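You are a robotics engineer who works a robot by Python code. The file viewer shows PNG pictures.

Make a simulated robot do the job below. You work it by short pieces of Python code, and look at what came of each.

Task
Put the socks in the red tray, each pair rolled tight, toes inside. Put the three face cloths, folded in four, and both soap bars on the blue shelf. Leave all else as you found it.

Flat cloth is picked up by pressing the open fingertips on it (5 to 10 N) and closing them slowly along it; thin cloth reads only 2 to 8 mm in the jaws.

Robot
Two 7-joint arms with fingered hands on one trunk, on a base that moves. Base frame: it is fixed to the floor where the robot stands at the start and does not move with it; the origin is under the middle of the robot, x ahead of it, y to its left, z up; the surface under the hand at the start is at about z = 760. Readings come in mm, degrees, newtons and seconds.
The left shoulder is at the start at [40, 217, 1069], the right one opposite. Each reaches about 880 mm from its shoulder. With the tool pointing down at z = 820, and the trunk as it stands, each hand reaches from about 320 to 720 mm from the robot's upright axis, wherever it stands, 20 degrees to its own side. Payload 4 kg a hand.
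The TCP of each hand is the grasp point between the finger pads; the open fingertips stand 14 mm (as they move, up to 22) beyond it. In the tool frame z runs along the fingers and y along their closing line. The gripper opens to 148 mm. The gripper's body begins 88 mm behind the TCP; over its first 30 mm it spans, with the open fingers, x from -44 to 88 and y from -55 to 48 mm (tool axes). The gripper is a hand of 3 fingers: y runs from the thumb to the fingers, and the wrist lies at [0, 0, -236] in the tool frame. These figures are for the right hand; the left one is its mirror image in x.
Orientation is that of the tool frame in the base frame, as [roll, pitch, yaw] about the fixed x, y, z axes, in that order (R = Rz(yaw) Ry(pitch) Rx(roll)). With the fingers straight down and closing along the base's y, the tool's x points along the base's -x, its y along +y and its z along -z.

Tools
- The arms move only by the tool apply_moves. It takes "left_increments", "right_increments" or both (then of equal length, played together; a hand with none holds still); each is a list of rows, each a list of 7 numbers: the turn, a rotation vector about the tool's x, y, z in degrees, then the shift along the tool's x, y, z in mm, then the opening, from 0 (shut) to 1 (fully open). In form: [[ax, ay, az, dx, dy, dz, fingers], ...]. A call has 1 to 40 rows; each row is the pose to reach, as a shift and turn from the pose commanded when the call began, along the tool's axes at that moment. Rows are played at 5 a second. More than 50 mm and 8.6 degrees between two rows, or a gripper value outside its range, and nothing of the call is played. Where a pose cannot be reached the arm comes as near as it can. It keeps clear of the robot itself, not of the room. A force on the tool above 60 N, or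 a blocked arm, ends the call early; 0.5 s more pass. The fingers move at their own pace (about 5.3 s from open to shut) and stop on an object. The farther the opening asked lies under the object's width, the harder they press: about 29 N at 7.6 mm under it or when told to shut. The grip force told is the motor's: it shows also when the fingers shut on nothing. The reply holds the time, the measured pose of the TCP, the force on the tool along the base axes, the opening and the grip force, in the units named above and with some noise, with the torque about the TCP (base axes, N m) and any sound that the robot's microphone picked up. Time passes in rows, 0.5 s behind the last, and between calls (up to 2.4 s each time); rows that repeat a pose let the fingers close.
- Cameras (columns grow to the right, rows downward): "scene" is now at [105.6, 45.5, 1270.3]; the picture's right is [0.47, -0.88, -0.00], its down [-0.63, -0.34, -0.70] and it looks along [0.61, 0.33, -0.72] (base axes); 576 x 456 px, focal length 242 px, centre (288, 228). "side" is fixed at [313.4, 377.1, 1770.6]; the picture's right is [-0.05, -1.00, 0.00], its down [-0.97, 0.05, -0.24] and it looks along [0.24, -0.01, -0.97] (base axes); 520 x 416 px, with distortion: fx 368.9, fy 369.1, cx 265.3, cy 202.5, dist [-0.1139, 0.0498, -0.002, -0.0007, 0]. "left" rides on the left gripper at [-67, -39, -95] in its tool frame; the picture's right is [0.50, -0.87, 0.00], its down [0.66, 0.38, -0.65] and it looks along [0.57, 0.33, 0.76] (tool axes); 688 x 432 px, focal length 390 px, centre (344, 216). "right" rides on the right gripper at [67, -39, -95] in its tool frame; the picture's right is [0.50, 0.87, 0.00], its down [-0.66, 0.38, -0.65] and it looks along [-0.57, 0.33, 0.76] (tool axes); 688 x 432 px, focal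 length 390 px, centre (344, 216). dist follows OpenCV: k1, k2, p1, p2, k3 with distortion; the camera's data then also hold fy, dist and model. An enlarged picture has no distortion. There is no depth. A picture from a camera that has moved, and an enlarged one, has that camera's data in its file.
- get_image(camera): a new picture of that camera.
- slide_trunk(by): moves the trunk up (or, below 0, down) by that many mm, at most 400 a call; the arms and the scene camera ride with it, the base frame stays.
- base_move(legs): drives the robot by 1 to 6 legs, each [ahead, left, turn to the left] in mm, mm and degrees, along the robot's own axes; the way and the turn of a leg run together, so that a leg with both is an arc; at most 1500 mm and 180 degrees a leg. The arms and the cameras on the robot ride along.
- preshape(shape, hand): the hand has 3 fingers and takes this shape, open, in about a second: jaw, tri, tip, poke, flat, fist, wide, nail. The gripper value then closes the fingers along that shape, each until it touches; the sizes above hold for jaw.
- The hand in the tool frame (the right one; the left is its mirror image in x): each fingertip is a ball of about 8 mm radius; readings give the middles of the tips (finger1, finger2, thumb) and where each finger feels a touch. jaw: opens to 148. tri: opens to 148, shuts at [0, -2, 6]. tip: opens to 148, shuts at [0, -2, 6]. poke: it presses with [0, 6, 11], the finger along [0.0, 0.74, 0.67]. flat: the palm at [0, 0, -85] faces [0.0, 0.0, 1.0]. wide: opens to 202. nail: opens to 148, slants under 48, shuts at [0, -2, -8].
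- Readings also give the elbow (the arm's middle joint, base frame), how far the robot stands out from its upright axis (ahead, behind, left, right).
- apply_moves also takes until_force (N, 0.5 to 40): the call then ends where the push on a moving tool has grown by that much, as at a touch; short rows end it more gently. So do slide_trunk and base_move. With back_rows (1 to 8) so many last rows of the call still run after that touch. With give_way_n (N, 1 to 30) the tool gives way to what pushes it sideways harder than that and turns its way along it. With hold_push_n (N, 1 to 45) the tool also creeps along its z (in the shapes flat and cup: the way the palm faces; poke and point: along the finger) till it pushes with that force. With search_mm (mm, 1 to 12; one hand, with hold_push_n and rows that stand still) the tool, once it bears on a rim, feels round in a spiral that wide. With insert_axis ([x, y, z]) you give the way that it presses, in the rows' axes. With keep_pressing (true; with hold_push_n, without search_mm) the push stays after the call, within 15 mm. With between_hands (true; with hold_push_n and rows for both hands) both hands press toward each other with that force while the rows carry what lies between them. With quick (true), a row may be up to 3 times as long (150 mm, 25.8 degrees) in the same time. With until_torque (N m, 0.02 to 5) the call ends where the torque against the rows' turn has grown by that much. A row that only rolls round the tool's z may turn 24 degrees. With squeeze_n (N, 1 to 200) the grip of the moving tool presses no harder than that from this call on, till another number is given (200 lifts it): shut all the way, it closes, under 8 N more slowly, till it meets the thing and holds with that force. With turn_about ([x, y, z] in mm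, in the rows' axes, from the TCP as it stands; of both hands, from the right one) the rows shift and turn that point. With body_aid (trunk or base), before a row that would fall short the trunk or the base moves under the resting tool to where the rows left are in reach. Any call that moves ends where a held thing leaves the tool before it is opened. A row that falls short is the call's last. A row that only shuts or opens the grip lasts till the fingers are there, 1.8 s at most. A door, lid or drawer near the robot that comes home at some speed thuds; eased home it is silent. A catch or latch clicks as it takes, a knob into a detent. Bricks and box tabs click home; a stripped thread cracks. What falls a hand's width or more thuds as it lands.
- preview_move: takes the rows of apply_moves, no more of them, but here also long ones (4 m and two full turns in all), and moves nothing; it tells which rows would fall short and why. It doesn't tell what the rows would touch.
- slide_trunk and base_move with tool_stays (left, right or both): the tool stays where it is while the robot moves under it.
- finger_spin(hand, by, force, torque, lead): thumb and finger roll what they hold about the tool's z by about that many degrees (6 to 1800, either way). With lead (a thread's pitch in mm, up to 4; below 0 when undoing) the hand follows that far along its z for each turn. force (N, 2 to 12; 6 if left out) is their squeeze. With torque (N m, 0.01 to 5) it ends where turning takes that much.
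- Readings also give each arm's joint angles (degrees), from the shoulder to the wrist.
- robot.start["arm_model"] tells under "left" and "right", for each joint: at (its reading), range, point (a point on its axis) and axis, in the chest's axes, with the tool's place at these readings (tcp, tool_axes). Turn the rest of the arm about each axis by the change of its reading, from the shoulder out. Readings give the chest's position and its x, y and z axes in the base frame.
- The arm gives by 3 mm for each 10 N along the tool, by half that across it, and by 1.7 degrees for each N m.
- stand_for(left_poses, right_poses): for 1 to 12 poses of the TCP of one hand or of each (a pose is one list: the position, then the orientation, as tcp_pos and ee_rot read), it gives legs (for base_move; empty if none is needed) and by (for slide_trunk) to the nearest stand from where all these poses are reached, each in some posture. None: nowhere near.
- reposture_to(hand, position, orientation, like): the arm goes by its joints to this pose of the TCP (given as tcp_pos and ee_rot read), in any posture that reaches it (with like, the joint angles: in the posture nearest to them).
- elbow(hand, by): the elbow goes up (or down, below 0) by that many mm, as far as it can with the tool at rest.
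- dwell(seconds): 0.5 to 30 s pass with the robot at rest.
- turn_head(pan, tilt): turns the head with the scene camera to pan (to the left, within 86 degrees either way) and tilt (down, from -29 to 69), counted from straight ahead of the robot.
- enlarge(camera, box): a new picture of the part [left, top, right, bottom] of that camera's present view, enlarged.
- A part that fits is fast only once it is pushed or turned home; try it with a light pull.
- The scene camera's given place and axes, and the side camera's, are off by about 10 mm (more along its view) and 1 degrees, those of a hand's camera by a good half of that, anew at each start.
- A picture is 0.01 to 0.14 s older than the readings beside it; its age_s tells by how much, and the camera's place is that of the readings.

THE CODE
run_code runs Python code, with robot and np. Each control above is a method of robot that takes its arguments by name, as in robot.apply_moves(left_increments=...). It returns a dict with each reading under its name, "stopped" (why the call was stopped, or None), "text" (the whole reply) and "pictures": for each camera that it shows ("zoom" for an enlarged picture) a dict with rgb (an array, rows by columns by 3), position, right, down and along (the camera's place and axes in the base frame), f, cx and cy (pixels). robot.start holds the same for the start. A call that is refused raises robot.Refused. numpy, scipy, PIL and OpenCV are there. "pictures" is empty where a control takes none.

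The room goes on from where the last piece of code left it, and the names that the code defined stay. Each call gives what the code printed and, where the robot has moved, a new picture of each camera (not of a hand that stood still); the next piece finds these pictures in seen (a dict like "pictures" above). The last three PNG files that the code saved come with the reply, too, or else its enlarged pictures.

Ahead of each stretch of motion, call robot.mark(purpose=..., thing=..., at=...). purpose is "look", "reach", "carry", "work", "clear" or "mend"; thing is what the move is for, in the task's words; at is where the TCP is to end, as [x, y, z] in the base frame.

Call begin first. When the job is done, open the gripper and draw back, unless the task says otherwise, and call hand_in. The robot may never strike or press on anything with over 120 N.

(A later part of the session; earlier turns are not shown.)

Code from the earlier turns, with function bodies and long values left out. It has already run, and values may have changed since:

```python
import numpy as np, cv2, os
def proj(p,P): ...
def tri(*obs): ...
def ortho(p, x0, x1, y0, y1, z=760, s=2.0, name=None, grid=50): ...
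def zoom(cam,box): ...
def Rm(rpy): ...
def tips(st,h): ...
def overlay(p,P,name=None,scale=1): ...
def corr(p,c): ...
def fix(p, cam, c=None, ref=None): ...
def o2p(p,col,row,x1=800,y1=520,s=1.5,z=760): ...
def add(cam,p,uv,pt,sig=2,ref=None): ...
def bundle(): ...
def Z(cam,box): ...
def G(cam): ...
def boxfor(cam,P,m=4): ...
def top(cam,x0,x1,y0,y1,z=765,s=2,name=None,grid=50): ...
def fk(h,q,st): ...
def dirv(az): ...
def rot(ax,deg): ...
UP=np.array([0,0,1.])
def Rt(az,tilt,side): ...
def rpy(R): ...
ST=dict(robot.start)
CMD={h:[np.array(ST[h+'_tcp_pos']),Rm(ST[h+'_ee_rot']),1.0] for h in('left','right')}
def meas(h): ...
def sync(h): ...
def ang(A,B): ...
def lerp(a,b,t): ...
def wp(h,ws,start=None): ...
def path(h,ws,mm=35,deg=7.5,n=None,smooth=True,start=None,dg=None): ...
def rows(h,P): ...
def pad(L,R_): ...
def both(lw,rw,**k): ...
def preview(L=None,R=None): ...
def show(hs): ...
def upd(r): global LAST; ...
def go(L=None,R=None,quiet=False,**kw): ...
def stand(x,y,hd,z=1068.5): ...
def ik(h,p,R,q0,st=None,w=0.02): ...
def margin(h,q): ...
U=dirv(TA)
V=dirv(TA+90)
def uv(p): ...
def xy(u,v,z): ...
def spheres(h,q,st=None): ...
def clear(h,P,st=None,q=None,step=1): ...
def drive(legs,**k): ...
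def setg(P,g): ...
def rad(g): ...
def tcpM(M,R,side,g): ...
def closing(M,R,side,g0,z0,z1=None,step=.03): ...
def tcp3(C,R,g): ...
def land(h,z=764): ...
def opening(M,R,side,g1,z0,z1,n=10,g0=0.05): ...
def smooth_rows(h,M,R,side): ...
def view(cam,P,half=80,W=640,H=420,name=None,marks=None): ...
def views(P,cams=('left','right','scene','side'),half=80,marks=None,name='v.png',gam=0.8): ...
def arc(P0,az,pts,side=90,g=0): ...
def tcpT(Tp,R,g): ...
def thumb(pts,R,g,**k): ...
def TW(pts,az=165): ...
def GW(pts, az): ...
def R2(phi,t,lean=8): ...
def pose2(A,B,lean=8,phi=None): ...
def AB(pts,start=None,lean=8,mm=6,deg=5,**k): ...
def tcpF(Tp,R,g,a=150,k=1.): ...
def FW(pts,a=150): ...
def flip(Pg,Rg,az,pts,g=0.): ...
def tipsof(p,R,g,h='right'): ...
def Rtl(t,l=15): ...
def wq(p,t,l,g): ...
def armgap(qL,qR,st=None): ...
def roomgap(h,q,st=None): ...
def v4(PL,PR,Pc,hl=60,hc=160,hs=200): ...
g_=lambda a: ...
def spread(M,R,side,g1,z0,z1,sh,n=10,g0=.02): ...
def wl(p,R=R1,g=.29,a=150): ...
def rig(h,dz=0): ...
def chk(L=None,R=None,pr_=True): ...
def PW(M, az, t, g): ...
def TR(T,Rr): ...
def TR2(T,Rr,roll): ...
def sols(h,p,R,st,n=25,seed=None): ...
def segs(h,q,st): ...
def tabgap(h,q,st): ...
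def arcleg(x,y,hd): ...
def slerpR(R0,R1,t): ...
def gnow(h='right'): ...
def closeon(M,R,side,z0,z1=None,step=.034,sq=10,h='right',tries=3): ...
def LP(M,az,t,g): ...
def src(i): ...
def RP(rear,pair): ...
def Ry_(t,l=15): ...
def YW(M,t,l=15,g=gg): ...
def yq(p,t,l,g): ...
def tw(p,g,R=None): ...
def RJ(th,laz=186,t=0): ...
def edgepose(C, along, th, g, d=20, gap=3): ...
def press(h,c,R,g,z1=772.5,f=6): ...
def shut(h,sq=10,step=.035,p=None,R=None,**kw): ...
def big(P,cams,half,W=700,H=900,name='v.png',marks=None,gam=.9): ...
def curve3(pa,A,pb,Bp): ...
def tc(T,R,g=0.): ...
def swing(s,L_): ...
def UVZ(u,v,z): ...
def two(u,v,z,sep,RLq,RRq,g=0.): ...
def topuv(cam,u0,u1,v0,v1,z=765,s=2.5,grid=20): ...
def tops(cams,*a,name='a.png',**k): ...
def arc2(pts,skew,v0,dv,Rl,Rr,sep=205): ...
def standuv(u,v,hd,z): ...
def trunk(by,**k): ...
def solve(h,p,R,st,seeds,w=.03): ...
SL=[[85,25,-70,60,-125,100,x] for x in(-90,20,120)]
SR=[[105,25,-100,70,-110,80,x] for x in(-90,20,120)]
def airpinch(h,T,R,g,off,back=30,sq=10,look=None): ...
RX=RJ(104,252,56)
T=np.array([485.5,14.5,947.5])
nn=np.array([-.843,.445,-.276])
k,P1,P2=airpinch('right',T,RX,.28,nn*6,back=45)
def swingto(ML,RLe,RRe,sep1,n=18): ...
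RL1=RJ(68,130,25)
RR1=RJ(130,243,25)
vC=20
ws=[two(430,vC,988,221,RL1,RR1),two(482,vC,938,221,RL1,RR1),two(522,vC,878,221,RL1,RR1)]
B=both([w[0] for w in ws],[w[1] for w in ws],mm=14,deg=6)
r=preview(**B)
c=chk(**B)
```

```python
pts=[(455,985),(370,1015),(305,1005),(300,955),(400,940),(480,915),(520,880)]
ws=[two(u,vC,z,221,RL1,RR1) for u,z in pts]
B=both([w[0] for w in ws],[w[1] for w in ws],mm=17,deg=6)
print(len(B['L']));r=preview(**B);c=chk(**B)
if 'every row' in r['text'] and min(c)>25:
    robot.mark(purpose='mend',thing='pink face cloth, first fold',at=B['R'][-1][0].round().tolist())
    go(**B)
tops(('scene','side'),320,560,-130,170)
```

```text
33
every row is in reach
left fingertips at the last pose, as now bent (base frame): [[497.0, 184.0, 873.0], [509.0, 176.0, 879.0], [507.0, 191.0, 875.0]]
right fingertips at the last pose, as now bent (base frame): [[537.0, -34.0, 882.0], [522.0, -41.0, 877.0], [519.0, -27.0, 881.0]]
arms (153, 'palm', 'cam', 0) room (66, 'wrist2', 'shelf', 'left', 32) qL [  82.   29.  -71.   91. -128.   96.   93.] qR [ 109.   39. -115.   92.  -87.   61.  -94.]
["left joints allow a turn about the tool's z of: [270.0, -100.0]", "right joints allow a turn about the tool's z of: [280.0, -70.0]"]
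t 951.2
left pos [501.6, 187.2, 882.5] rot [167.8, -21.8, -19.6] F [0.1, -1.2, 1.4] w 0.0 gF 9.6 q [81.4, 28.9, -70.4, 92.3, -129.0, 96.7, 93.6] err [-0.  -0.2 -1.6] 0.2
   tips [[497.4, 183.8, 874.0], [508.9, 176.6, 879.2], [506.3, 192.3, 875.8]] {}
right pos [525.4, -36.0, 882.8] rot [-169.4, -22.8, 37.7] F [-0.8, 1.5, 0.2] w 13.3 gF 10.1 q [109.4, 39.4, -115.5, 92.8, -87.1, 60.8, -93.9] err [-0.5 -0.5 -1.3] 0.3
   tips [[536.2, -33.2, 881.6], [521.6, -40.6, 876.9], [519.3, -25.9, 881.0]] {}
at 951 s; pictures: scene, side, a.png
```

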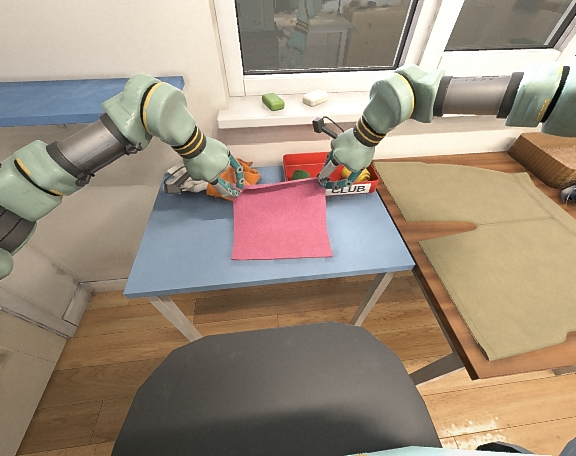

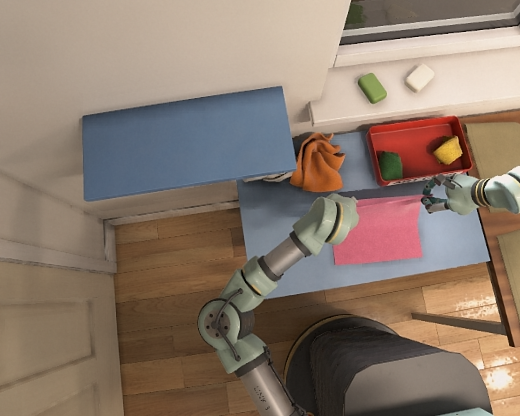

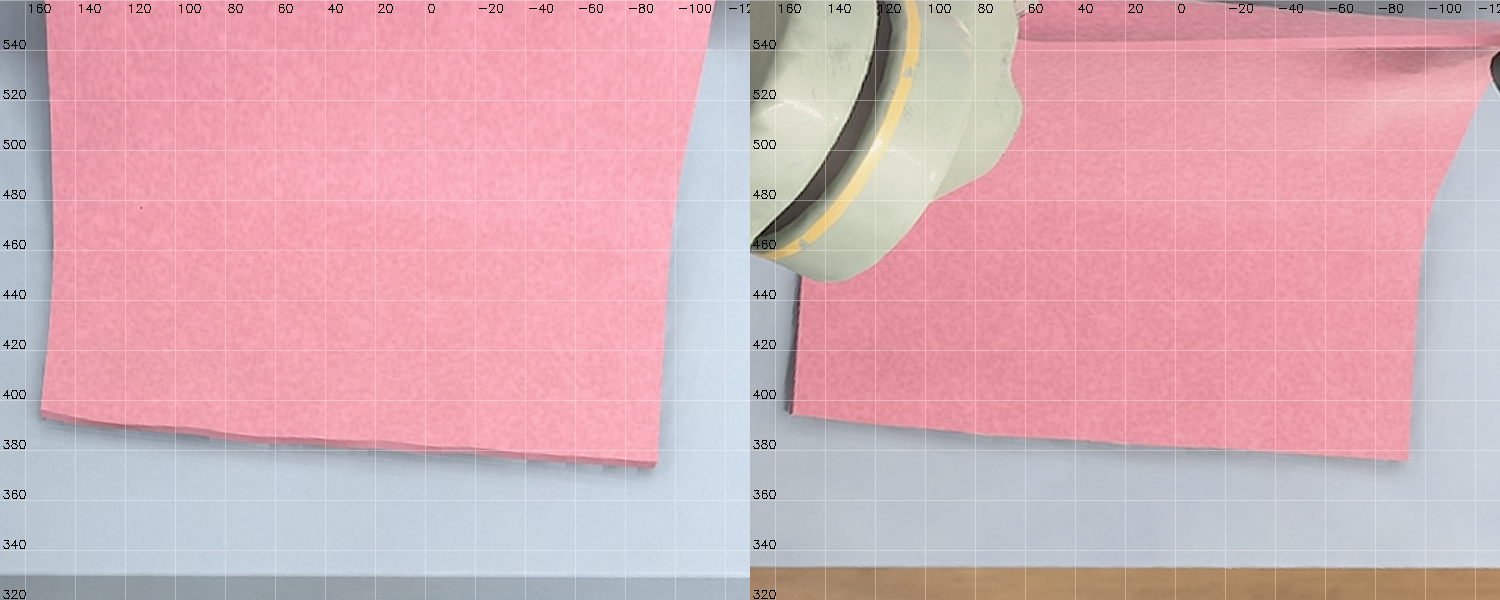

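```python
def foldback(BL,BR,RLa,RRa,RLb,RRb,sep,dL=0,dR=0,pts=((112,102),(78,86),(45,55),(27,27)),f_=(.25,.5,.85,1)):
    BL=np.array(BL,float);BR=np.array(BR,float);l=(BL-BR)/np.linalg.norm(BL-BR);f=np.array([l[1],-l[0]]);C=(BL+BR)/2
    lw=[];rw=[]
    for (s,h),k in zip(pts,f_):
        a=C+l*sep/2+f*(s+dL*k);b=C-l*sep/2+f*(s+dR*k)
        if k<.3:  # ease in from the present skew
            a=(a+uv(tips(ST,'left').mean(0))[:2]+f*-22)/2;b=(b+uv(tips(ST,'right').mean(0))[:2]+f*-22)/2
        lw.append(tc(UVZ(a[0],a[1],762+h),slerpR(RLa,RLb,k)));rw.append(tc(UVZ(b[0],b[1],762+h),slerpR(RRa,RRb,k)))
    return lw,rw
RL2=RJ(66,145,28);RR2=RJ(135,225,28)
lw,rw=foldback((395,154),(376,-93),RL1,RR1,RL2,RR2,220,dL=5,dR=-5)
print([uv(w[0]).round() for w in lw],[uv(w[0]).round() for w in rw])
B=both(lw,rw,mm=13,deg=6,smooth=False)
r=preview(**B);c=chk(**B)
if 'every row' in r['text'] and min(c)>10:
    robot.mark(purpose='work',thing='pink face cloth, first fold',at=B['R'][-1][0].round().tolist())
    go(**B)
tops(('scene','side'),320,560,-130,190,z=770)
```

```text
[array([502., 132., 868.]), array([473., 135., 852.]), array([442., 138., 821.]), array([424., 139., 793.])] [array([491., -89., 868.]), array([451., -86., 852.]), array([416., -84., 821.]), array([397., -82., 793.])]
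every row is in reach
left fingertips at the last pose, as now bent (base frame): [[404.0, 181.0, 782.0], [415.0, 173.0, 788.0], [413.0, 188.0, 785.0]]
right fingertips at the last pose, as now bent (base frame): [[415.0, -37.0, 793.0], [401.0, -45.0, 785.0], [397.0, -30.0, 788.0]]
arms (133, 'palm', 'cam', 12) room (60, 'cam', 'table', 'left', 12) qL [  69.   37.  -75.  120. -149.   92.  113.] qR [ 103.   46. -122.  128. -136.   55.  -50.]
["left joints allow a turn about the tool's z of: [350.0, -80.0]", "right joints allow a turn about the tool's z of: [270.0, -150.0]"]
t 954.4
left pos [406.8, 183.4, 791.6] rot [174.1, -27.3, -22.6] F [-0.3, -1.0, 0.9] w 0.0 gF 10.0 q [68.8, 36.5, -75.6, 120.4, -149.7, 93.1, 113.1] err [ 0.1 -0.7 -1.4] 0.2
   tips [[403.7, 180.5, 782.4], [414.5, 172.9, 788.6], [412.3, 188.9, 785.8]] {}
right pos [403.8, -39.2, 791.9] rot [-179.9, -28.0, 44.6] F [0.5, 1.2, 0.1] w 13.0 gF 10.3 q [105.7, 45.6, -125.4, 128.4, -136.9, 53.6, -46.6] err [-0.1 -0.4 -1.1] 0.4
   tips [[414.6, -36.0, 792.4], [400.5, -44.2, 785.5], [397.7, -29.6, 788.4]] {}
at 954 s; pictures: scene, right, left, side, a.png
```

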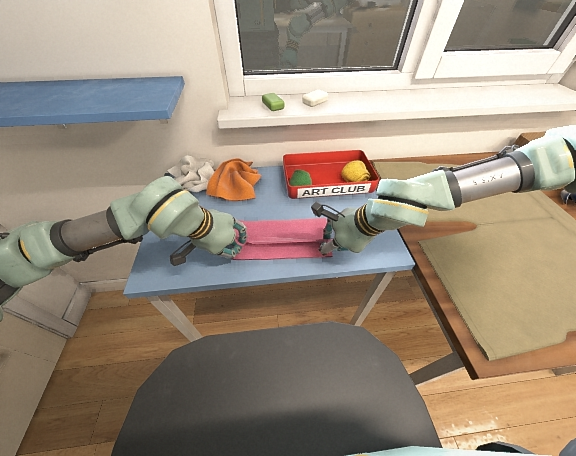

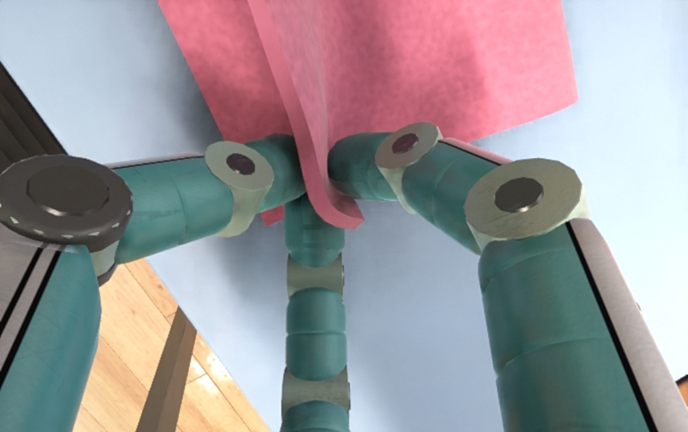

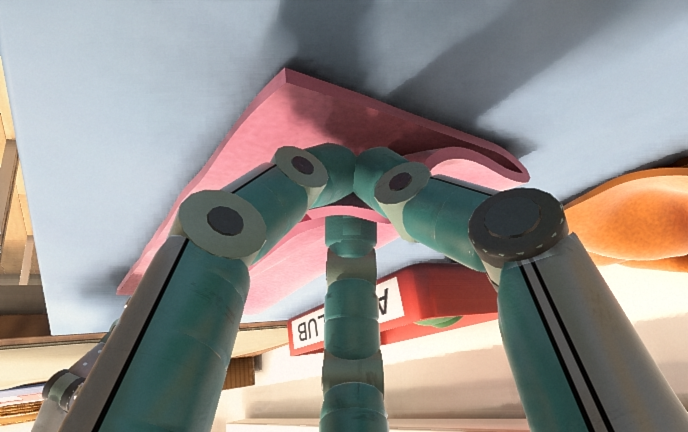

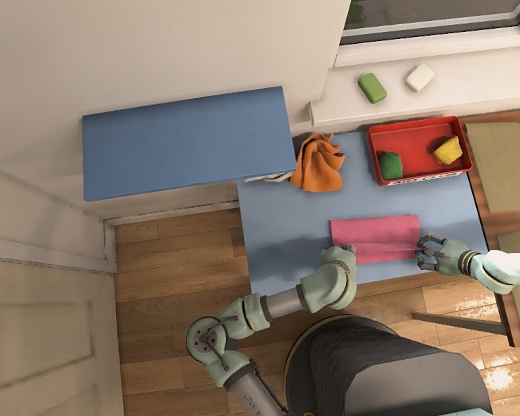

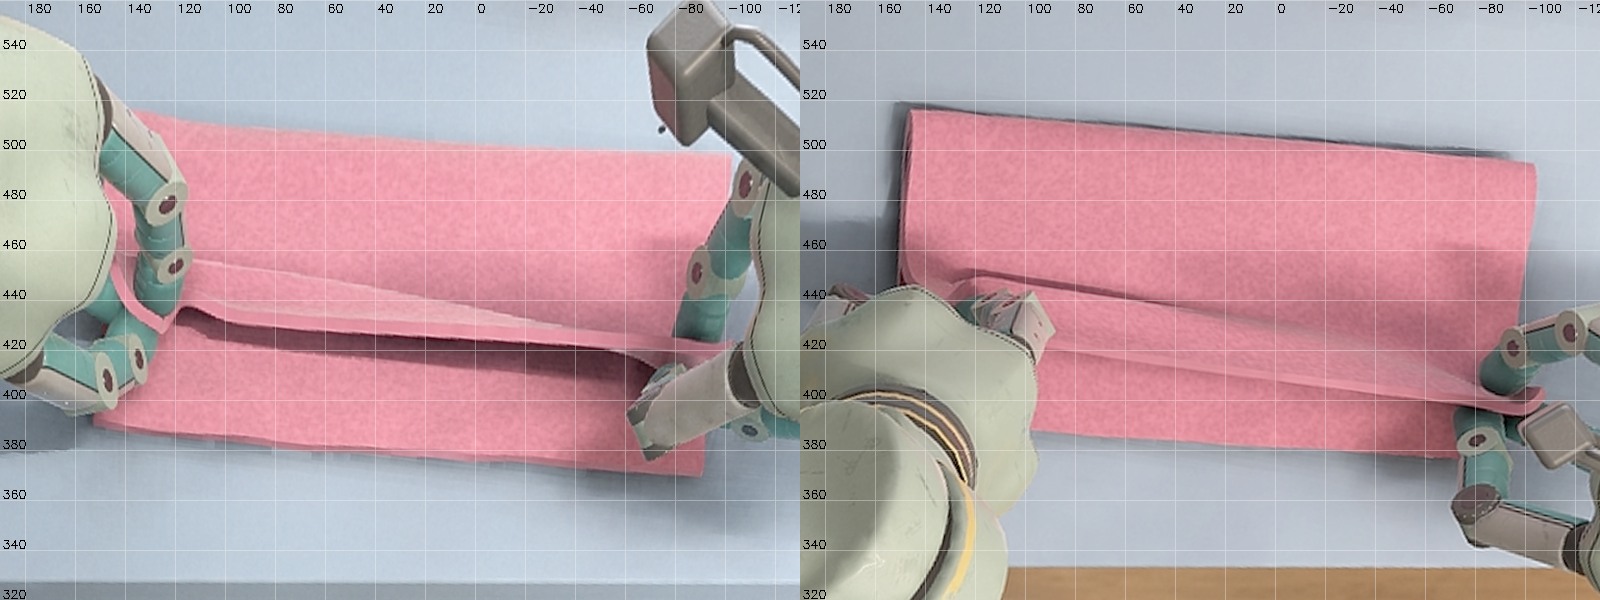

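```python
def release2(RLq,RRq,pullL=8,pullR=4):
    pl=CMD['left'][0].copy();pr=CMD['right'][0].copy()
    lw=[(pl-U*pullL,RLq,0.),(pl-U*(pullL+3)+UP*2,RLq,.10),(pl-U*(pullL+8)+UP*5,RLq,.22),(pl-U*48+V*12+UP*14,RLq,.3),(pl-U*55+V*25+UP*60,RLq,.36)]
    rw=[(pr-U*pullR,RRq,0.),(pr-U*(pullR+3)+UP*2,RRq,.10),(pr-U*(pullR+8)+UP*5,RRq,.22),(pr-U*44-V*12+UP*14,RRq,.3),(pr-U*45-V*10+UP*60,RRq,.36)]
    return both(lw,rw,mm=12,deg=6,dg=.036)
B=release2(RL2,RR2,12,3)
r=preview(**B);c=chk(**B)
if 'every row' in r['text'] and min(c)>10:
    robot.mark(purpose='clear',thing='pink face cloth',at=B['R'][-1][0].round().tolist())
    go(**B)
tops(('scene','side'),320,560,-130,190,z=768)
```

```text
every row is in reach
left fingertips at the last pose, as now bent (base frame): [[347.0, 200.0, 842.0], [357.0, 192.0, 848.0], [355.0, 207.0, 845.0]]
right fingertips at the last pose, as now bent (base frame): [[371.0, -51.0, 853.0], [357.0, -59.0, 845.0], [354.0, -45.0, 848.0]]
arms (133, 'palm', 'cam', 0) room (60, 'cam', 'table', 'left', 0) qL [  74.   42.  -72.  134. -145.  101.  117.] qR [ 116.   50. -125.  138. -131.   59.  -49.]
["left joints allow a turn about the tool's z of: [350.0, -80.0]", "right joints allow a turn about the tool's z of: [280.0, -140.0]"]
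t 957.7
left pos [349.5, 203.3, 851.3] rot [174.2, -27.3, -22.6] F [-0.7, 0.4, 0.7] w 52.2 gF 0.1 q [74.2, 42.0, -71.7, 134.4, -145.9, 102.2, 116.7] err [ 0.1  0.3 -1.7] 0.1
   tips [[319.6, 196.5, 833.7], [369.2, 176.5, 861.4], [366.6, 232.9, 842.1]] {}
right pos [359.8, -53.7, 852.6] rot [-179.9, -28.0, 44.6] F [0.1, 0.2, -0.3] w 50.5 gF 0.1 q [115.2, 51.0, -123.4, 139.2, -131.1, 60.5, -48.7] err [-0.4 -0.1 -0.4] 0.4
   tips [[393.3, -44.9, 861.2], [355.6, -82.2, 833.2], [337.9, -27.5, 847.3]] {}
at 958 s; pictures: scene, right, left, side, a.png
```

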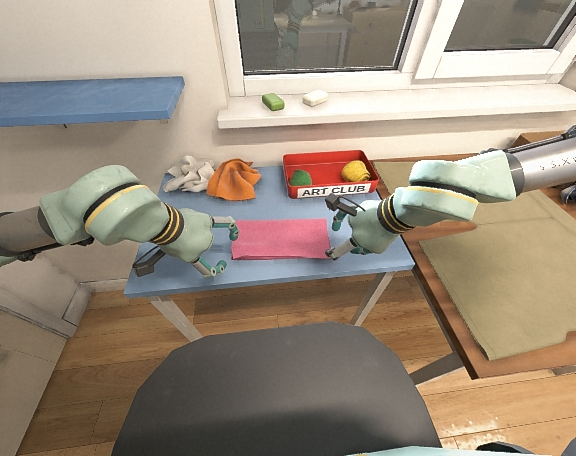

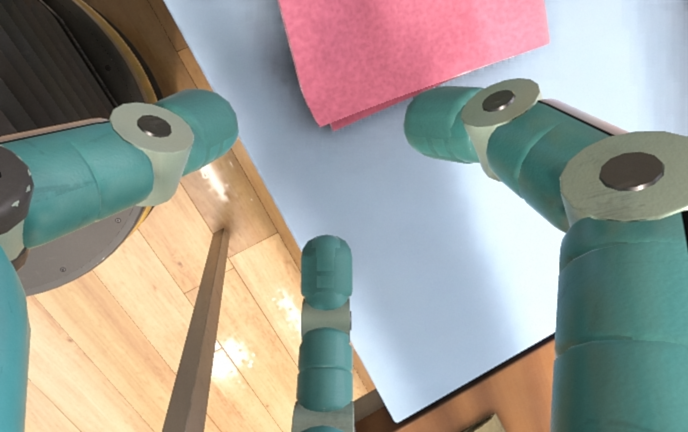

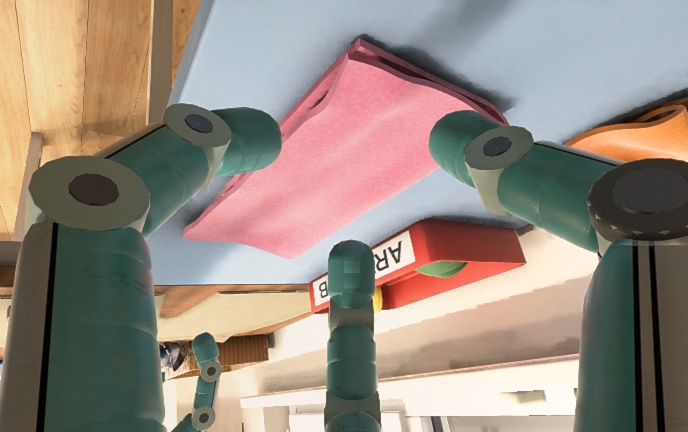

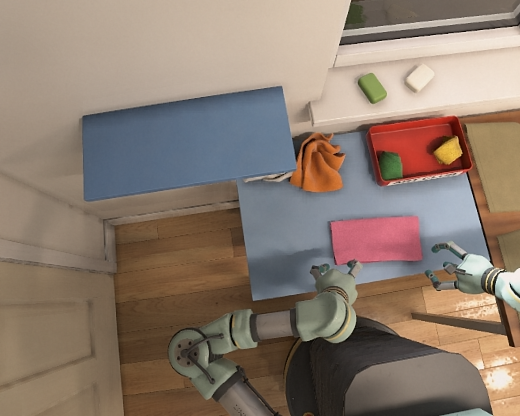

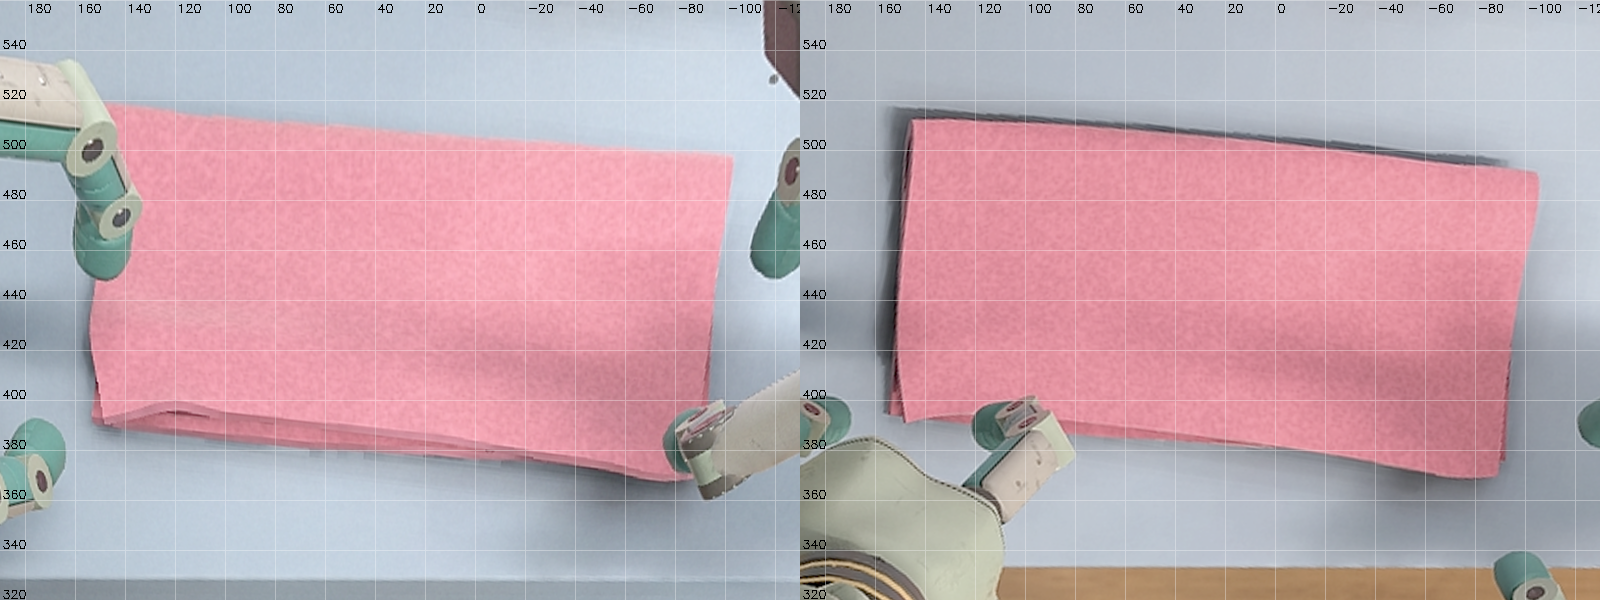

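```python
def fsph(w,h):
    p,R,g=w;r_=rad(g);S=[]
    for a in((30,150,-90) if h=='right' else(150,30,-90)):
        e=np.array([np.cos(np.radians(a)),np.sin(np.radians(a)),0])
        k1=46+.45*(r_-8)
        for rr,z,s in((r_,6,8.5),(r_+15,-9,11),((r_+15+k1)/2,-24,10),(k1,-40,13),((k1+35)/2,-65,12)):S.append((p+R@(e*rr+[0,0,z]),s))
    sx=1 if h=='right' else -1
    for x,y,z,s in[(0,0,-110,50),(76,-44,-106,26),(55,-32,-118,12)]:S.append((p+R@np.array([x*sx,y,z]),s))
    return S
def handgap(wl,wr): return round(min(np.linalg.norm(a[0]-b[0])-a[1]-b[1] for a in fsph(wl,'left') for b in fsph(wr,'right')))
def lowest(w,h): return round(min(c[2]-s for c,s in fsph(w,h)),1)
def PP(M,R,g): return (tcpM(M,R,90,g),R,g)   # pair midpoint at M
azf=1.3;MN=UVZ(400,29.5,0);MF=UVZ(487,23.5,0);gS=.36
RN0=RJ(azf+180);RF0=RJ(azf)
qL0=np.array(ST['left_joint angles']);qR0=np.array(ST['right_joint angles'])
q,e=solve('right',PP(MN+UP*775,RN0,gS)[0],RN0,ST,SR);print('N0',q.round(),e.round(1))
qF,e=solve('left',PP(MF+UP*775,RF0,gS)[0],RF0,ST,SL);print('F0',qF.round(),e.round(1),roomgap('left',qF))
for laz,t in((272,35),(255,35),(240,35),(255,42),(240,42)):
    RN1=RJ(azf+180,laz,t);wN=PP(MN+UP*785,RN1,.05)
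    q,e=solve('right',wN[0],RN1,ST,SR)
    qF2,_=ik('left',PP(MF+UP*775,RF0,.05)[0],RF0,qF)
    print(laz,t,q.round(),e.round(1),'gaps',handgap(PP(MF+UP*775,RF0,gS),wN),handgap(PP(MF+UP*775,RF0,.05),wN),handgap(PP(MF+UP*830,RF0,gS),wN),armgap(qF,q),armgap(qF2,q),lowest(wN,'right'))
```

```text
N0 [  99.   16. -112.  103. -109.   82. -115.] 0.0
F0 [  83.   -2.  -87.   57. -132.  108.   19.] 0.0 (79, 'palm', 'table')
272 35 [  84.   39.  -97.  110. -102.   55. -123.] 0.0 gaps 29 20 20 (25, 'palm', 'palm') (16, 'palm', 'palm') 770.7
255 35 [  87.   40. -103.  119. -122.   51. -104.] 0.0 gaps 41 32 38 (41, 'palm', 'palm') (31, 'palm', 'palm') 770.9
240 35 [  87.   38. -104.  125. -142.   60.  -92.] 0.0 gaps 45 40 53 (52, 'palm', 'palm') (42, 'palm', 'palm') 771.3
255 42 [  82.   43. -101.  120. -125.   44. -103.] 0.0 gaps 44 34 43 (50, 'palm', 'palm') (40, 'palm', 'palm') 770.0
240 42 [  81.   42. -101.  127. -151.   56.  -89.] 0.0 gaps 48 43 60 (62, 'palm', 'palm') (52, 'palm', 'palm') 770.4
at 958 s; pictures: none, as the robot has not moved
```

```python
wN=PP(MN+UP*784,RN0,gS)
rw=[PP(MN+UP*830-V*15,slerpR(RR2,RN0,.85),gS),PP(MN+UP*805,RN0,gS),wN]
lw=[(UVZ(490,165,850),RJ(azf+10,110,12),gS)]
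B=both(lw,rw,mm=18,deg=7,dg=.036)
print([handgap(a,b) for a,b in zip(B['L'],B['R'])]);r=preview(**B);c=chk(**B)
if 'every row' in r['text'] and min(c)>20:
    robot.mark(purpose='reach',thing='pink face cloth, middle of the open edge',at=wN[0].round().tolist())
    go(**B,quiet=True)
    press('right',wN[0],RN0,gS,z1=774,f=5)
views(MN+UP*770,cams=('right','left'),half=70)
```

```text
[135, 116, 99, 84, 73, 65, 48, 37, 42, 54]
every row is in reach
left fingertips at the last pose, as now bent (base frame): [[448.0, 241.0, 836.0], [459.0, 183.0, 848.0], [504.0, 222.0, 844.0]]
right fingertips at the last pose, as now bent (base frame): [[395.0, 102.0, 783.0], [395.0, 43.0, 783.0], [343.0, 71.0, 783.0]]
arms (59, 'palm', 'cam', 6) room (45, 'wrist2', 'shelf', 'left', 9) qL [  88.   29.  -85.   87. -118.   99.   33.] qR [ 108.   12. -124.  103.  -95.   68. -112.]
STOPPED stopped in row 4 (right hand): the force on the tool changed by as much as was asked; the commanded pose now lies on the row's line, as far along as the tool got off: [('right', array([ 1.1, -0.4,  7.8]), np.float64(0.4))]
right pos [378.3, 71.7, 781.8] rot [-180.0, 0.2, 91.0] F [0.0, 0.2, 3.1] w 51.6 gF 0.1 q [108.6, 11.7, -125.0, 104.0, -95.7, 66.5, -110.3] err [-0.   0.   0.9] 0.0
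   tips [[395.1, 102.5, 775.2], [395.8, 41.8, 776.3], [344.3, 71.1, 775.7]] {}
at 962 s; pictures: scene, right, left, side, v.png
```

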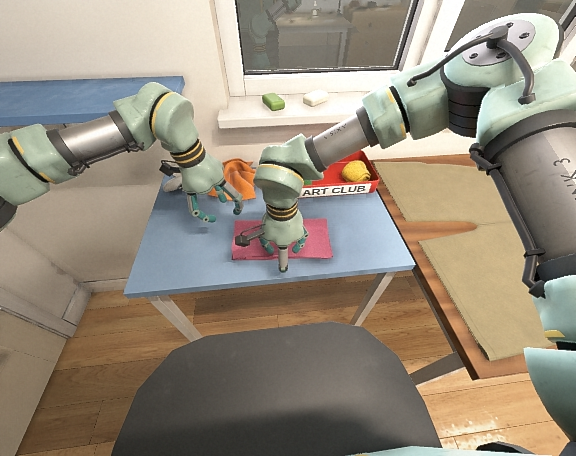

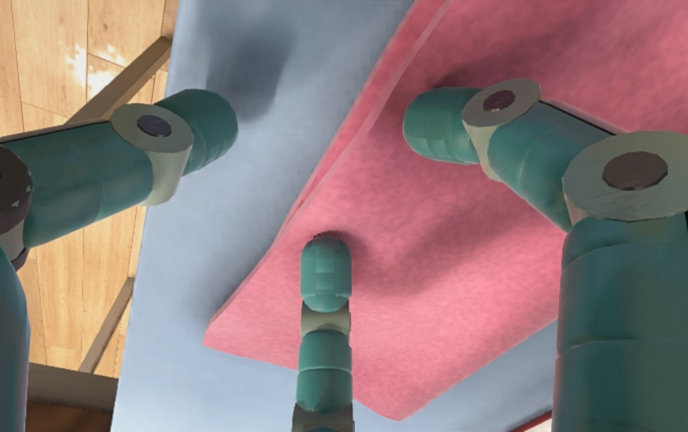

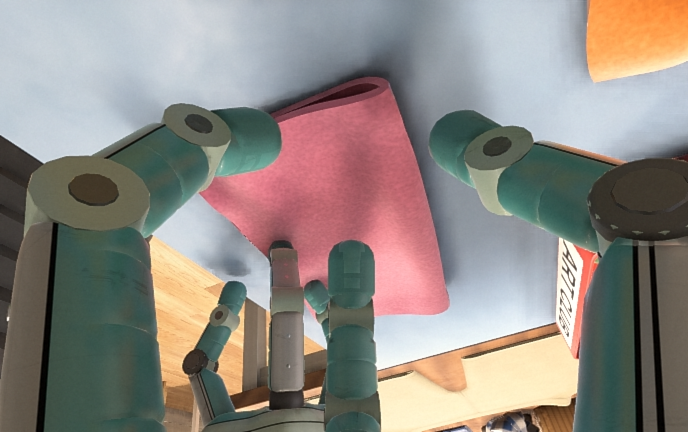

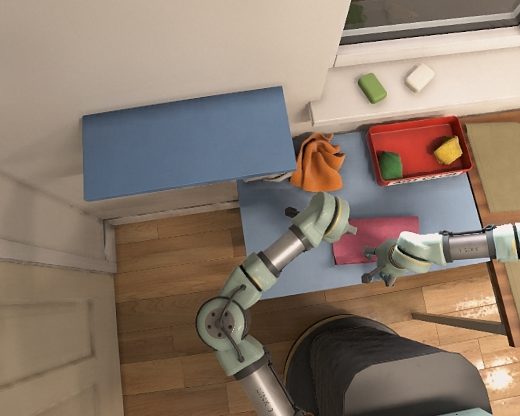

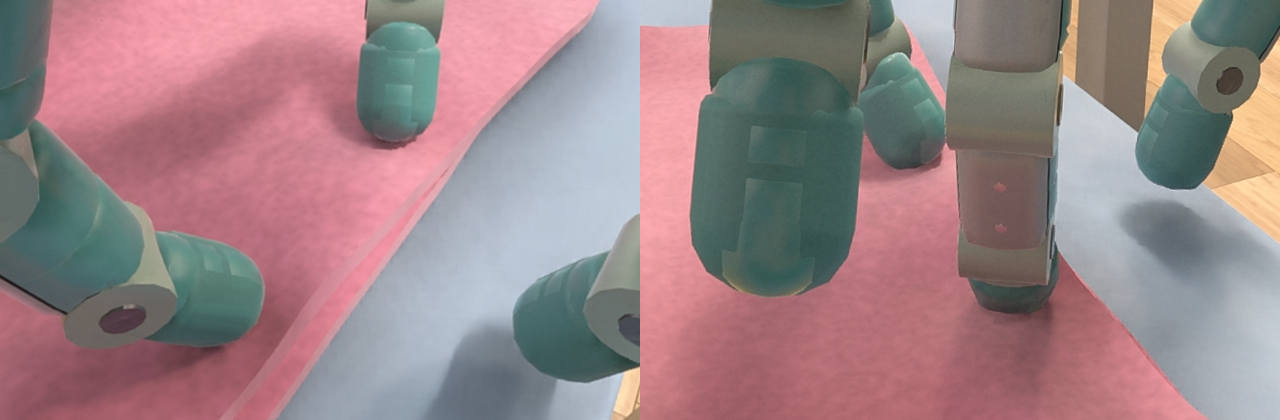

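```python
def pleat(h,M,R,g0,z=772.3,sq=10,step=.035):
    k='L' if h=='left' else 'R';M=np.array([M[0],M[1],0.])
    for t_ in range(3):
        P=[[tcpM(M+UP*z,R,90,g0),R,g0]] if t_==0 else []
        g0=gnow(h) if t_ else g0
        for g in np.arange(g0-step,.07,-step): P.append([tcpM(M+UP*z,R,90,g+step*.7),R,g])
        P+=[[tcpM(M+UP*z,R,90,.08),R,0.]]*3
        r=go(**{k:P},quiet=True,squeeze_n=sq)
        if not r['stopped']: break
    CMD[h][2]=0.;show([h]);return r
robot.mark(purpose='work',thing='pink face cloth, second fold',at=(MN+UP*778).round().tolist())
pleat('right',MN,RN0,gS)
views(MN+UP*775+U*25,cams=('right','left','scene','side'),half=100)
```

```text
right pos [386.7, 72.0, 780.0] rot [179.9, -0.3, 91.5] F [-0.3, 0.0, 4.0] w 13.6 gF 9.9 q [108.0, 12.0, -124.9, 102.3, -95.3, 66.4, -112.6] err [-0.8 -0.4  1.7] 0.4
   tips [[392.8, 83.2, 775.1], [393.0, 61.1, 774.7], [376.4, 71.6, 776.3]] {}
at 966 s; pictures: scene, right, side, v.png
```

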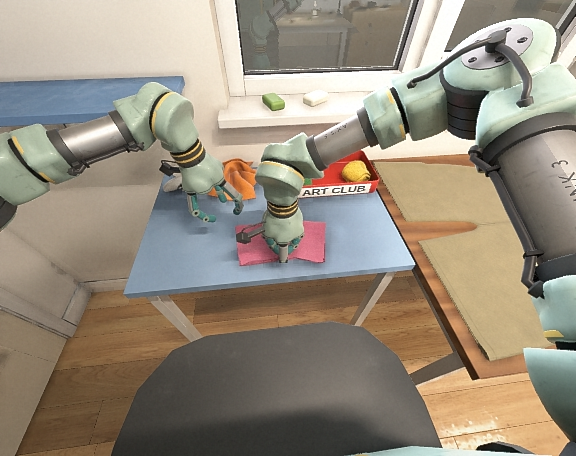

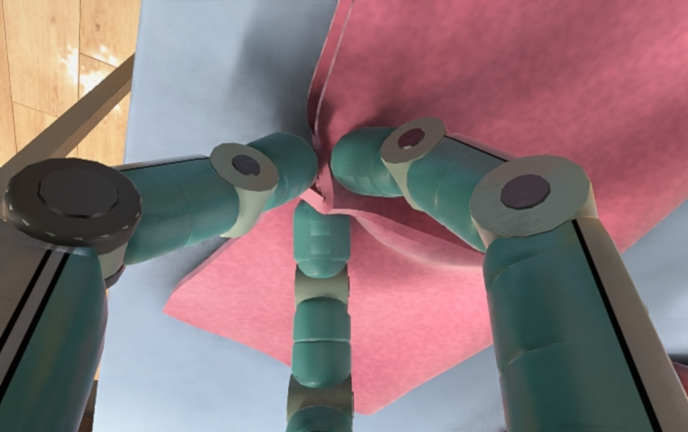

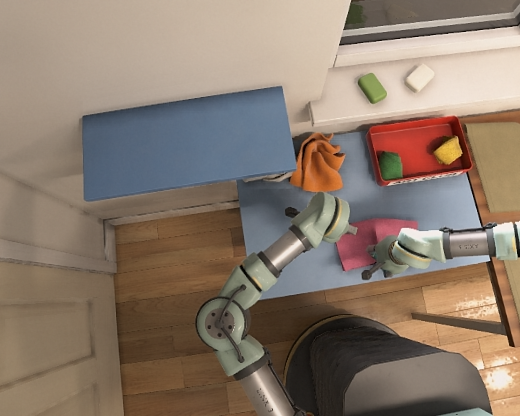

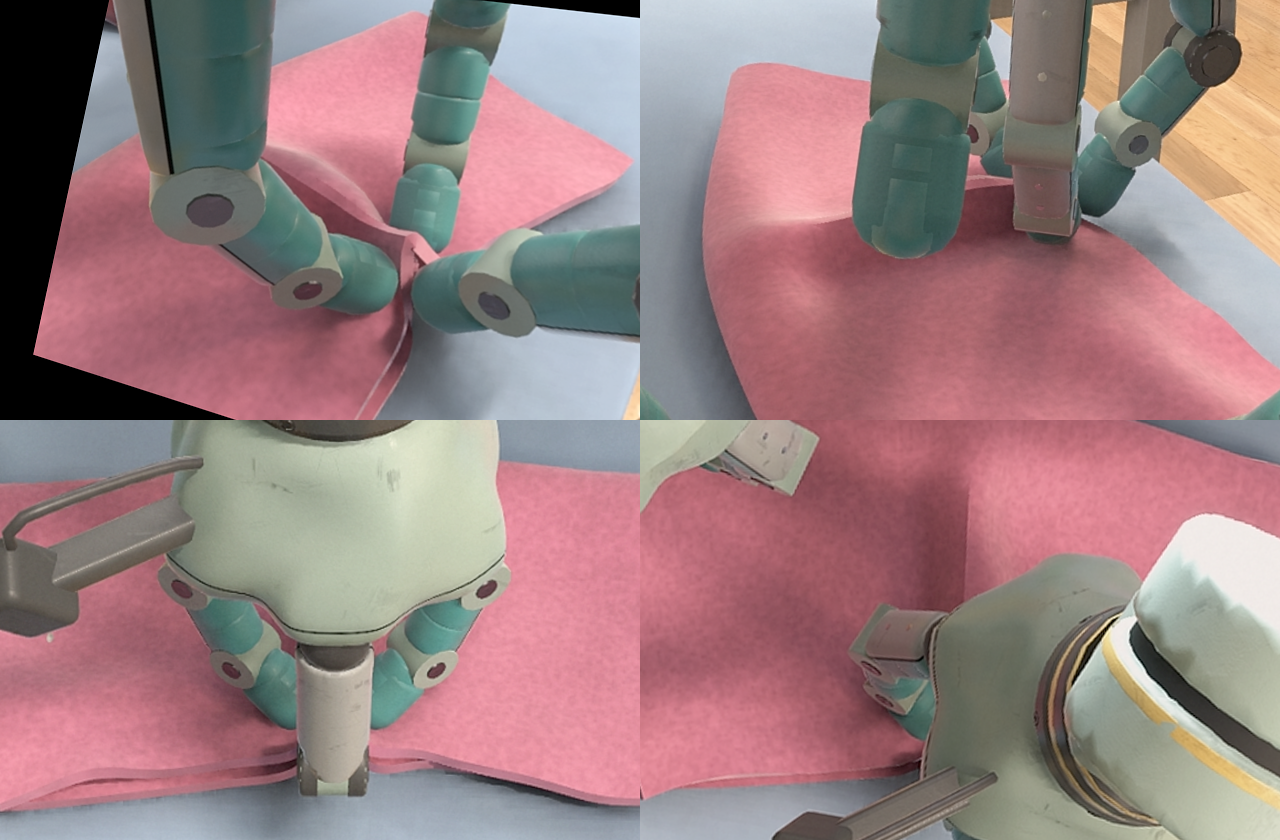

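```python
RN1=RJ(azf+180,250,35)
wN1=PP(MN+UP*786,RN1,.08);wN1=(wN1[0],RN1,0.)
PR=path('right',[wN1],deg=6,n=7)
lw=[(UVZ(500,110,845),RJ(azf+5,110,7),gS),PP(MF+UP*825,RF0,gS),PP(MF+UP*800,RF0,gS)]
PL=path('left',lw,mm=14,deg=6,n=13)
PL_,PR_=pad(PL,PR)
print([handgap(a,b) for a,b in zip(PL_,PR_)]);r=preview(L=PL,R=PR);c=chk(L=PL,R=PR)
if 'every row' in r['text'] and min(c)>15:
    robot.mark(purpose='reach',thing='pink face cloth, middle of the folded edge',at=(MF+UP*778).round().tolist())
    go(L=PL,R=PR)
tops(('left','side'),400,540,-50,100,z=772,s=5,grid=10)
```

```text
[53, 52, 48, 45, 44, 45, 47, 48, 50, 47, 45, 46, 49]
every row is in reach
left fingertips at the last pose, as now bent (base frame): [[481.0, 105.0, 799.0], [483.0, 46.0, 799.0], [533.0, 77.0, 799.0]]
right fingertips at the last pose, as now bent (base frame): [[391.0, 81.0, 793.0], [393.0, 62.0, 781.0], [377.0, 72.0, 784.0]]
arms (50, 'palm', 'palm', 12) room (42, 'wrist2', 'shelf', 'left', 0) qL [  90.   -1.  -96.   58. -119.  102.   22.] qR [  97.   36. -117.  121. -129.   42.  -88.]
["left joints allow a turn about the tool's z of: [190.0, -170.0]", "right joints allow a turn about the tool's z of: [320.0, -140.0]"]
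t 969.5
left pos [499.2, 75.8, 804.8] rot [179.9, -0.4, -88.7] F [0.5, -0.1, -0.6] w 52.2 gF 0.1 q [90.4, -0.8, -96.2, 59.3, -118.0, 101.7, 23.7] err [ 0.3 -0.6 -1.2] 0.4
   tips [[481.2, 105.7, 798.6], [483.2, 45.4, 799.2], [533.9, 76.8, 798.0]] {}
right pos [386.1, 69.9, 789.8] rot [165.8, -32.3, 95.4] F [-0.1, -0.3, 1.8] w 12.2 gF 10.0 q [98.4, 36.2, -118.4, 122.3, -129.6, 41.4, -85.8] err [-0.4  0.3  0.3] 0.1
   tips [[391.6, 80.4, 792.2], [394.9, 62.3, 779.9], [378.5, 71.8, 785.1]] {}
at 970 s; pictures: scene, right, left, side, a.png
```

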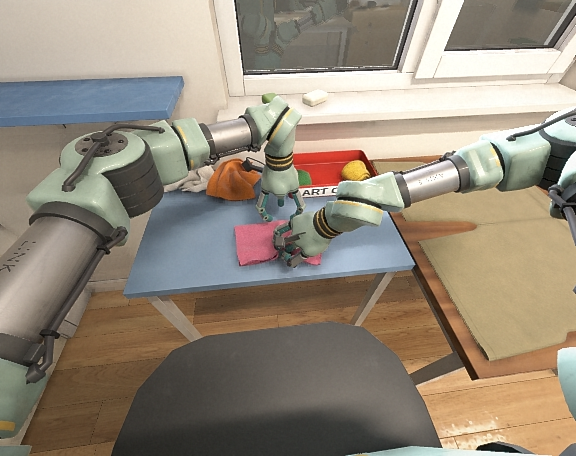

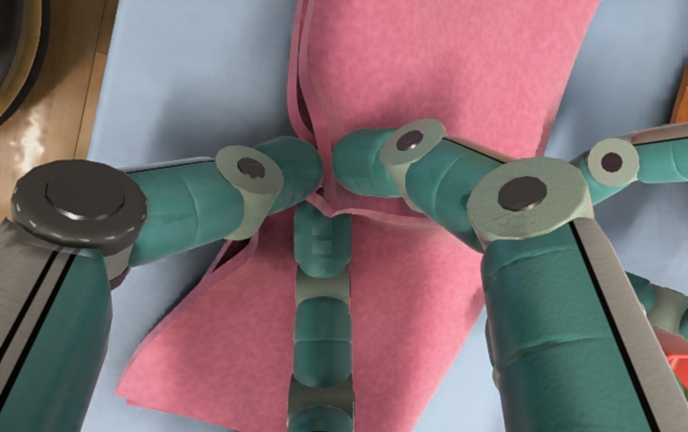

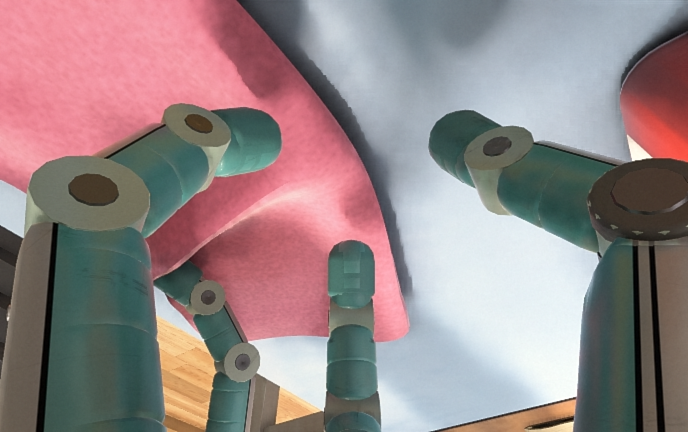

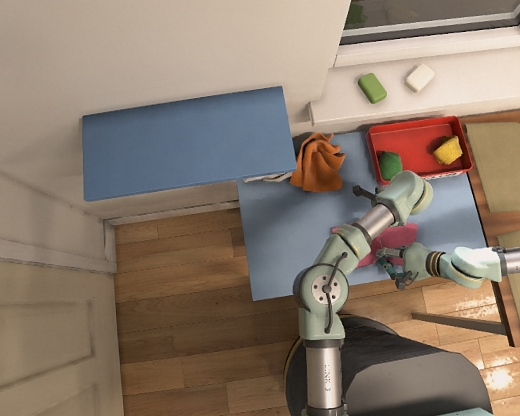

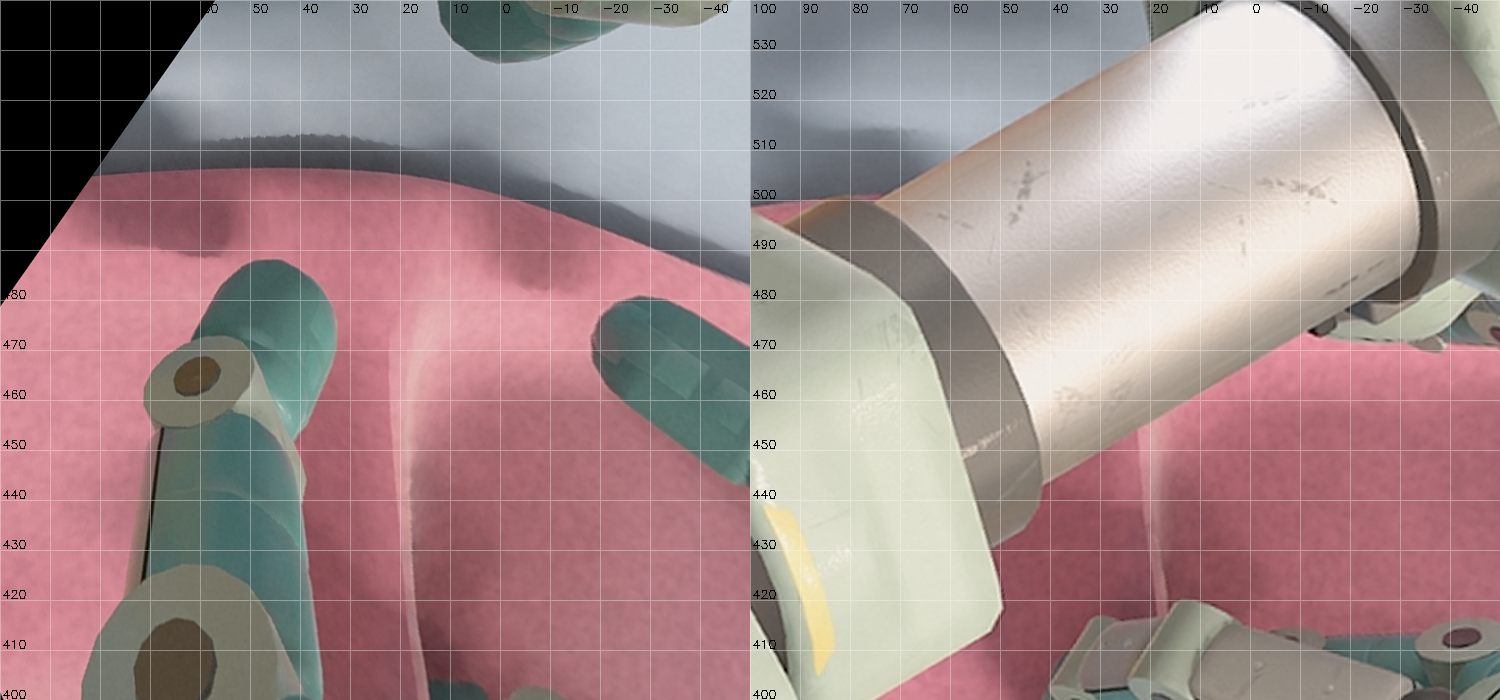

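```python
MF=UVZ(485,23.5,0)
go(L=path('left',[PP(MF+UP*782,RF0,gS)],mm=9),quiet=True)
press('left',PP(MF,RF0,gS)[0],RF0,gS,z1=774,f=5)
robot.mark(purpose='work',thing='pink face cloth, second fold',at=(MF+UP*778).round().tolist())
pleat('left',MF,RF0,gS)
views((MN+MF)/2+UP*775,cams=('right','left','scene','side'),half=110)
```

```text
STOPPED stopped in row 3 (left hand): the force on the tool changed by as much as was asked; the commanded pose now lies on the row's line, as far along as the tool got off: []
left pos [496.9, 75.1, 780.5] rot [179.8, -0.4, -88.7] F [0.3, 0.6, 2.8] w 53.1 gF 0.1 q [88.0, -0.9, -96.8, 59.2, -118.7, 99.5, 24.8] err [0.  0.1 0.8] 0.0
   tips [[478.9, 105.0, 774.3], [480.9, 44.7, 775.0], [531.6, 76.1, 773.7]] {}
left pos [486.6, 76.7, 780.2] rot [-179.8, 0.3, -88.6] F [-0.4, 0.6, 4.8] w 7.0 gF 9.9 q [88.2, 0.4, -97.1, 63.6, -119.6, 99.5, 28.1] err [0.  0.8 1.9] 0.4
   tips [[480.7, 89.1, 774.1], [482.6, 65.4, 775.3], [495.1, 76.8, 774.2]] {}
at 975 s; pictures: scene, left, side, v.png
```

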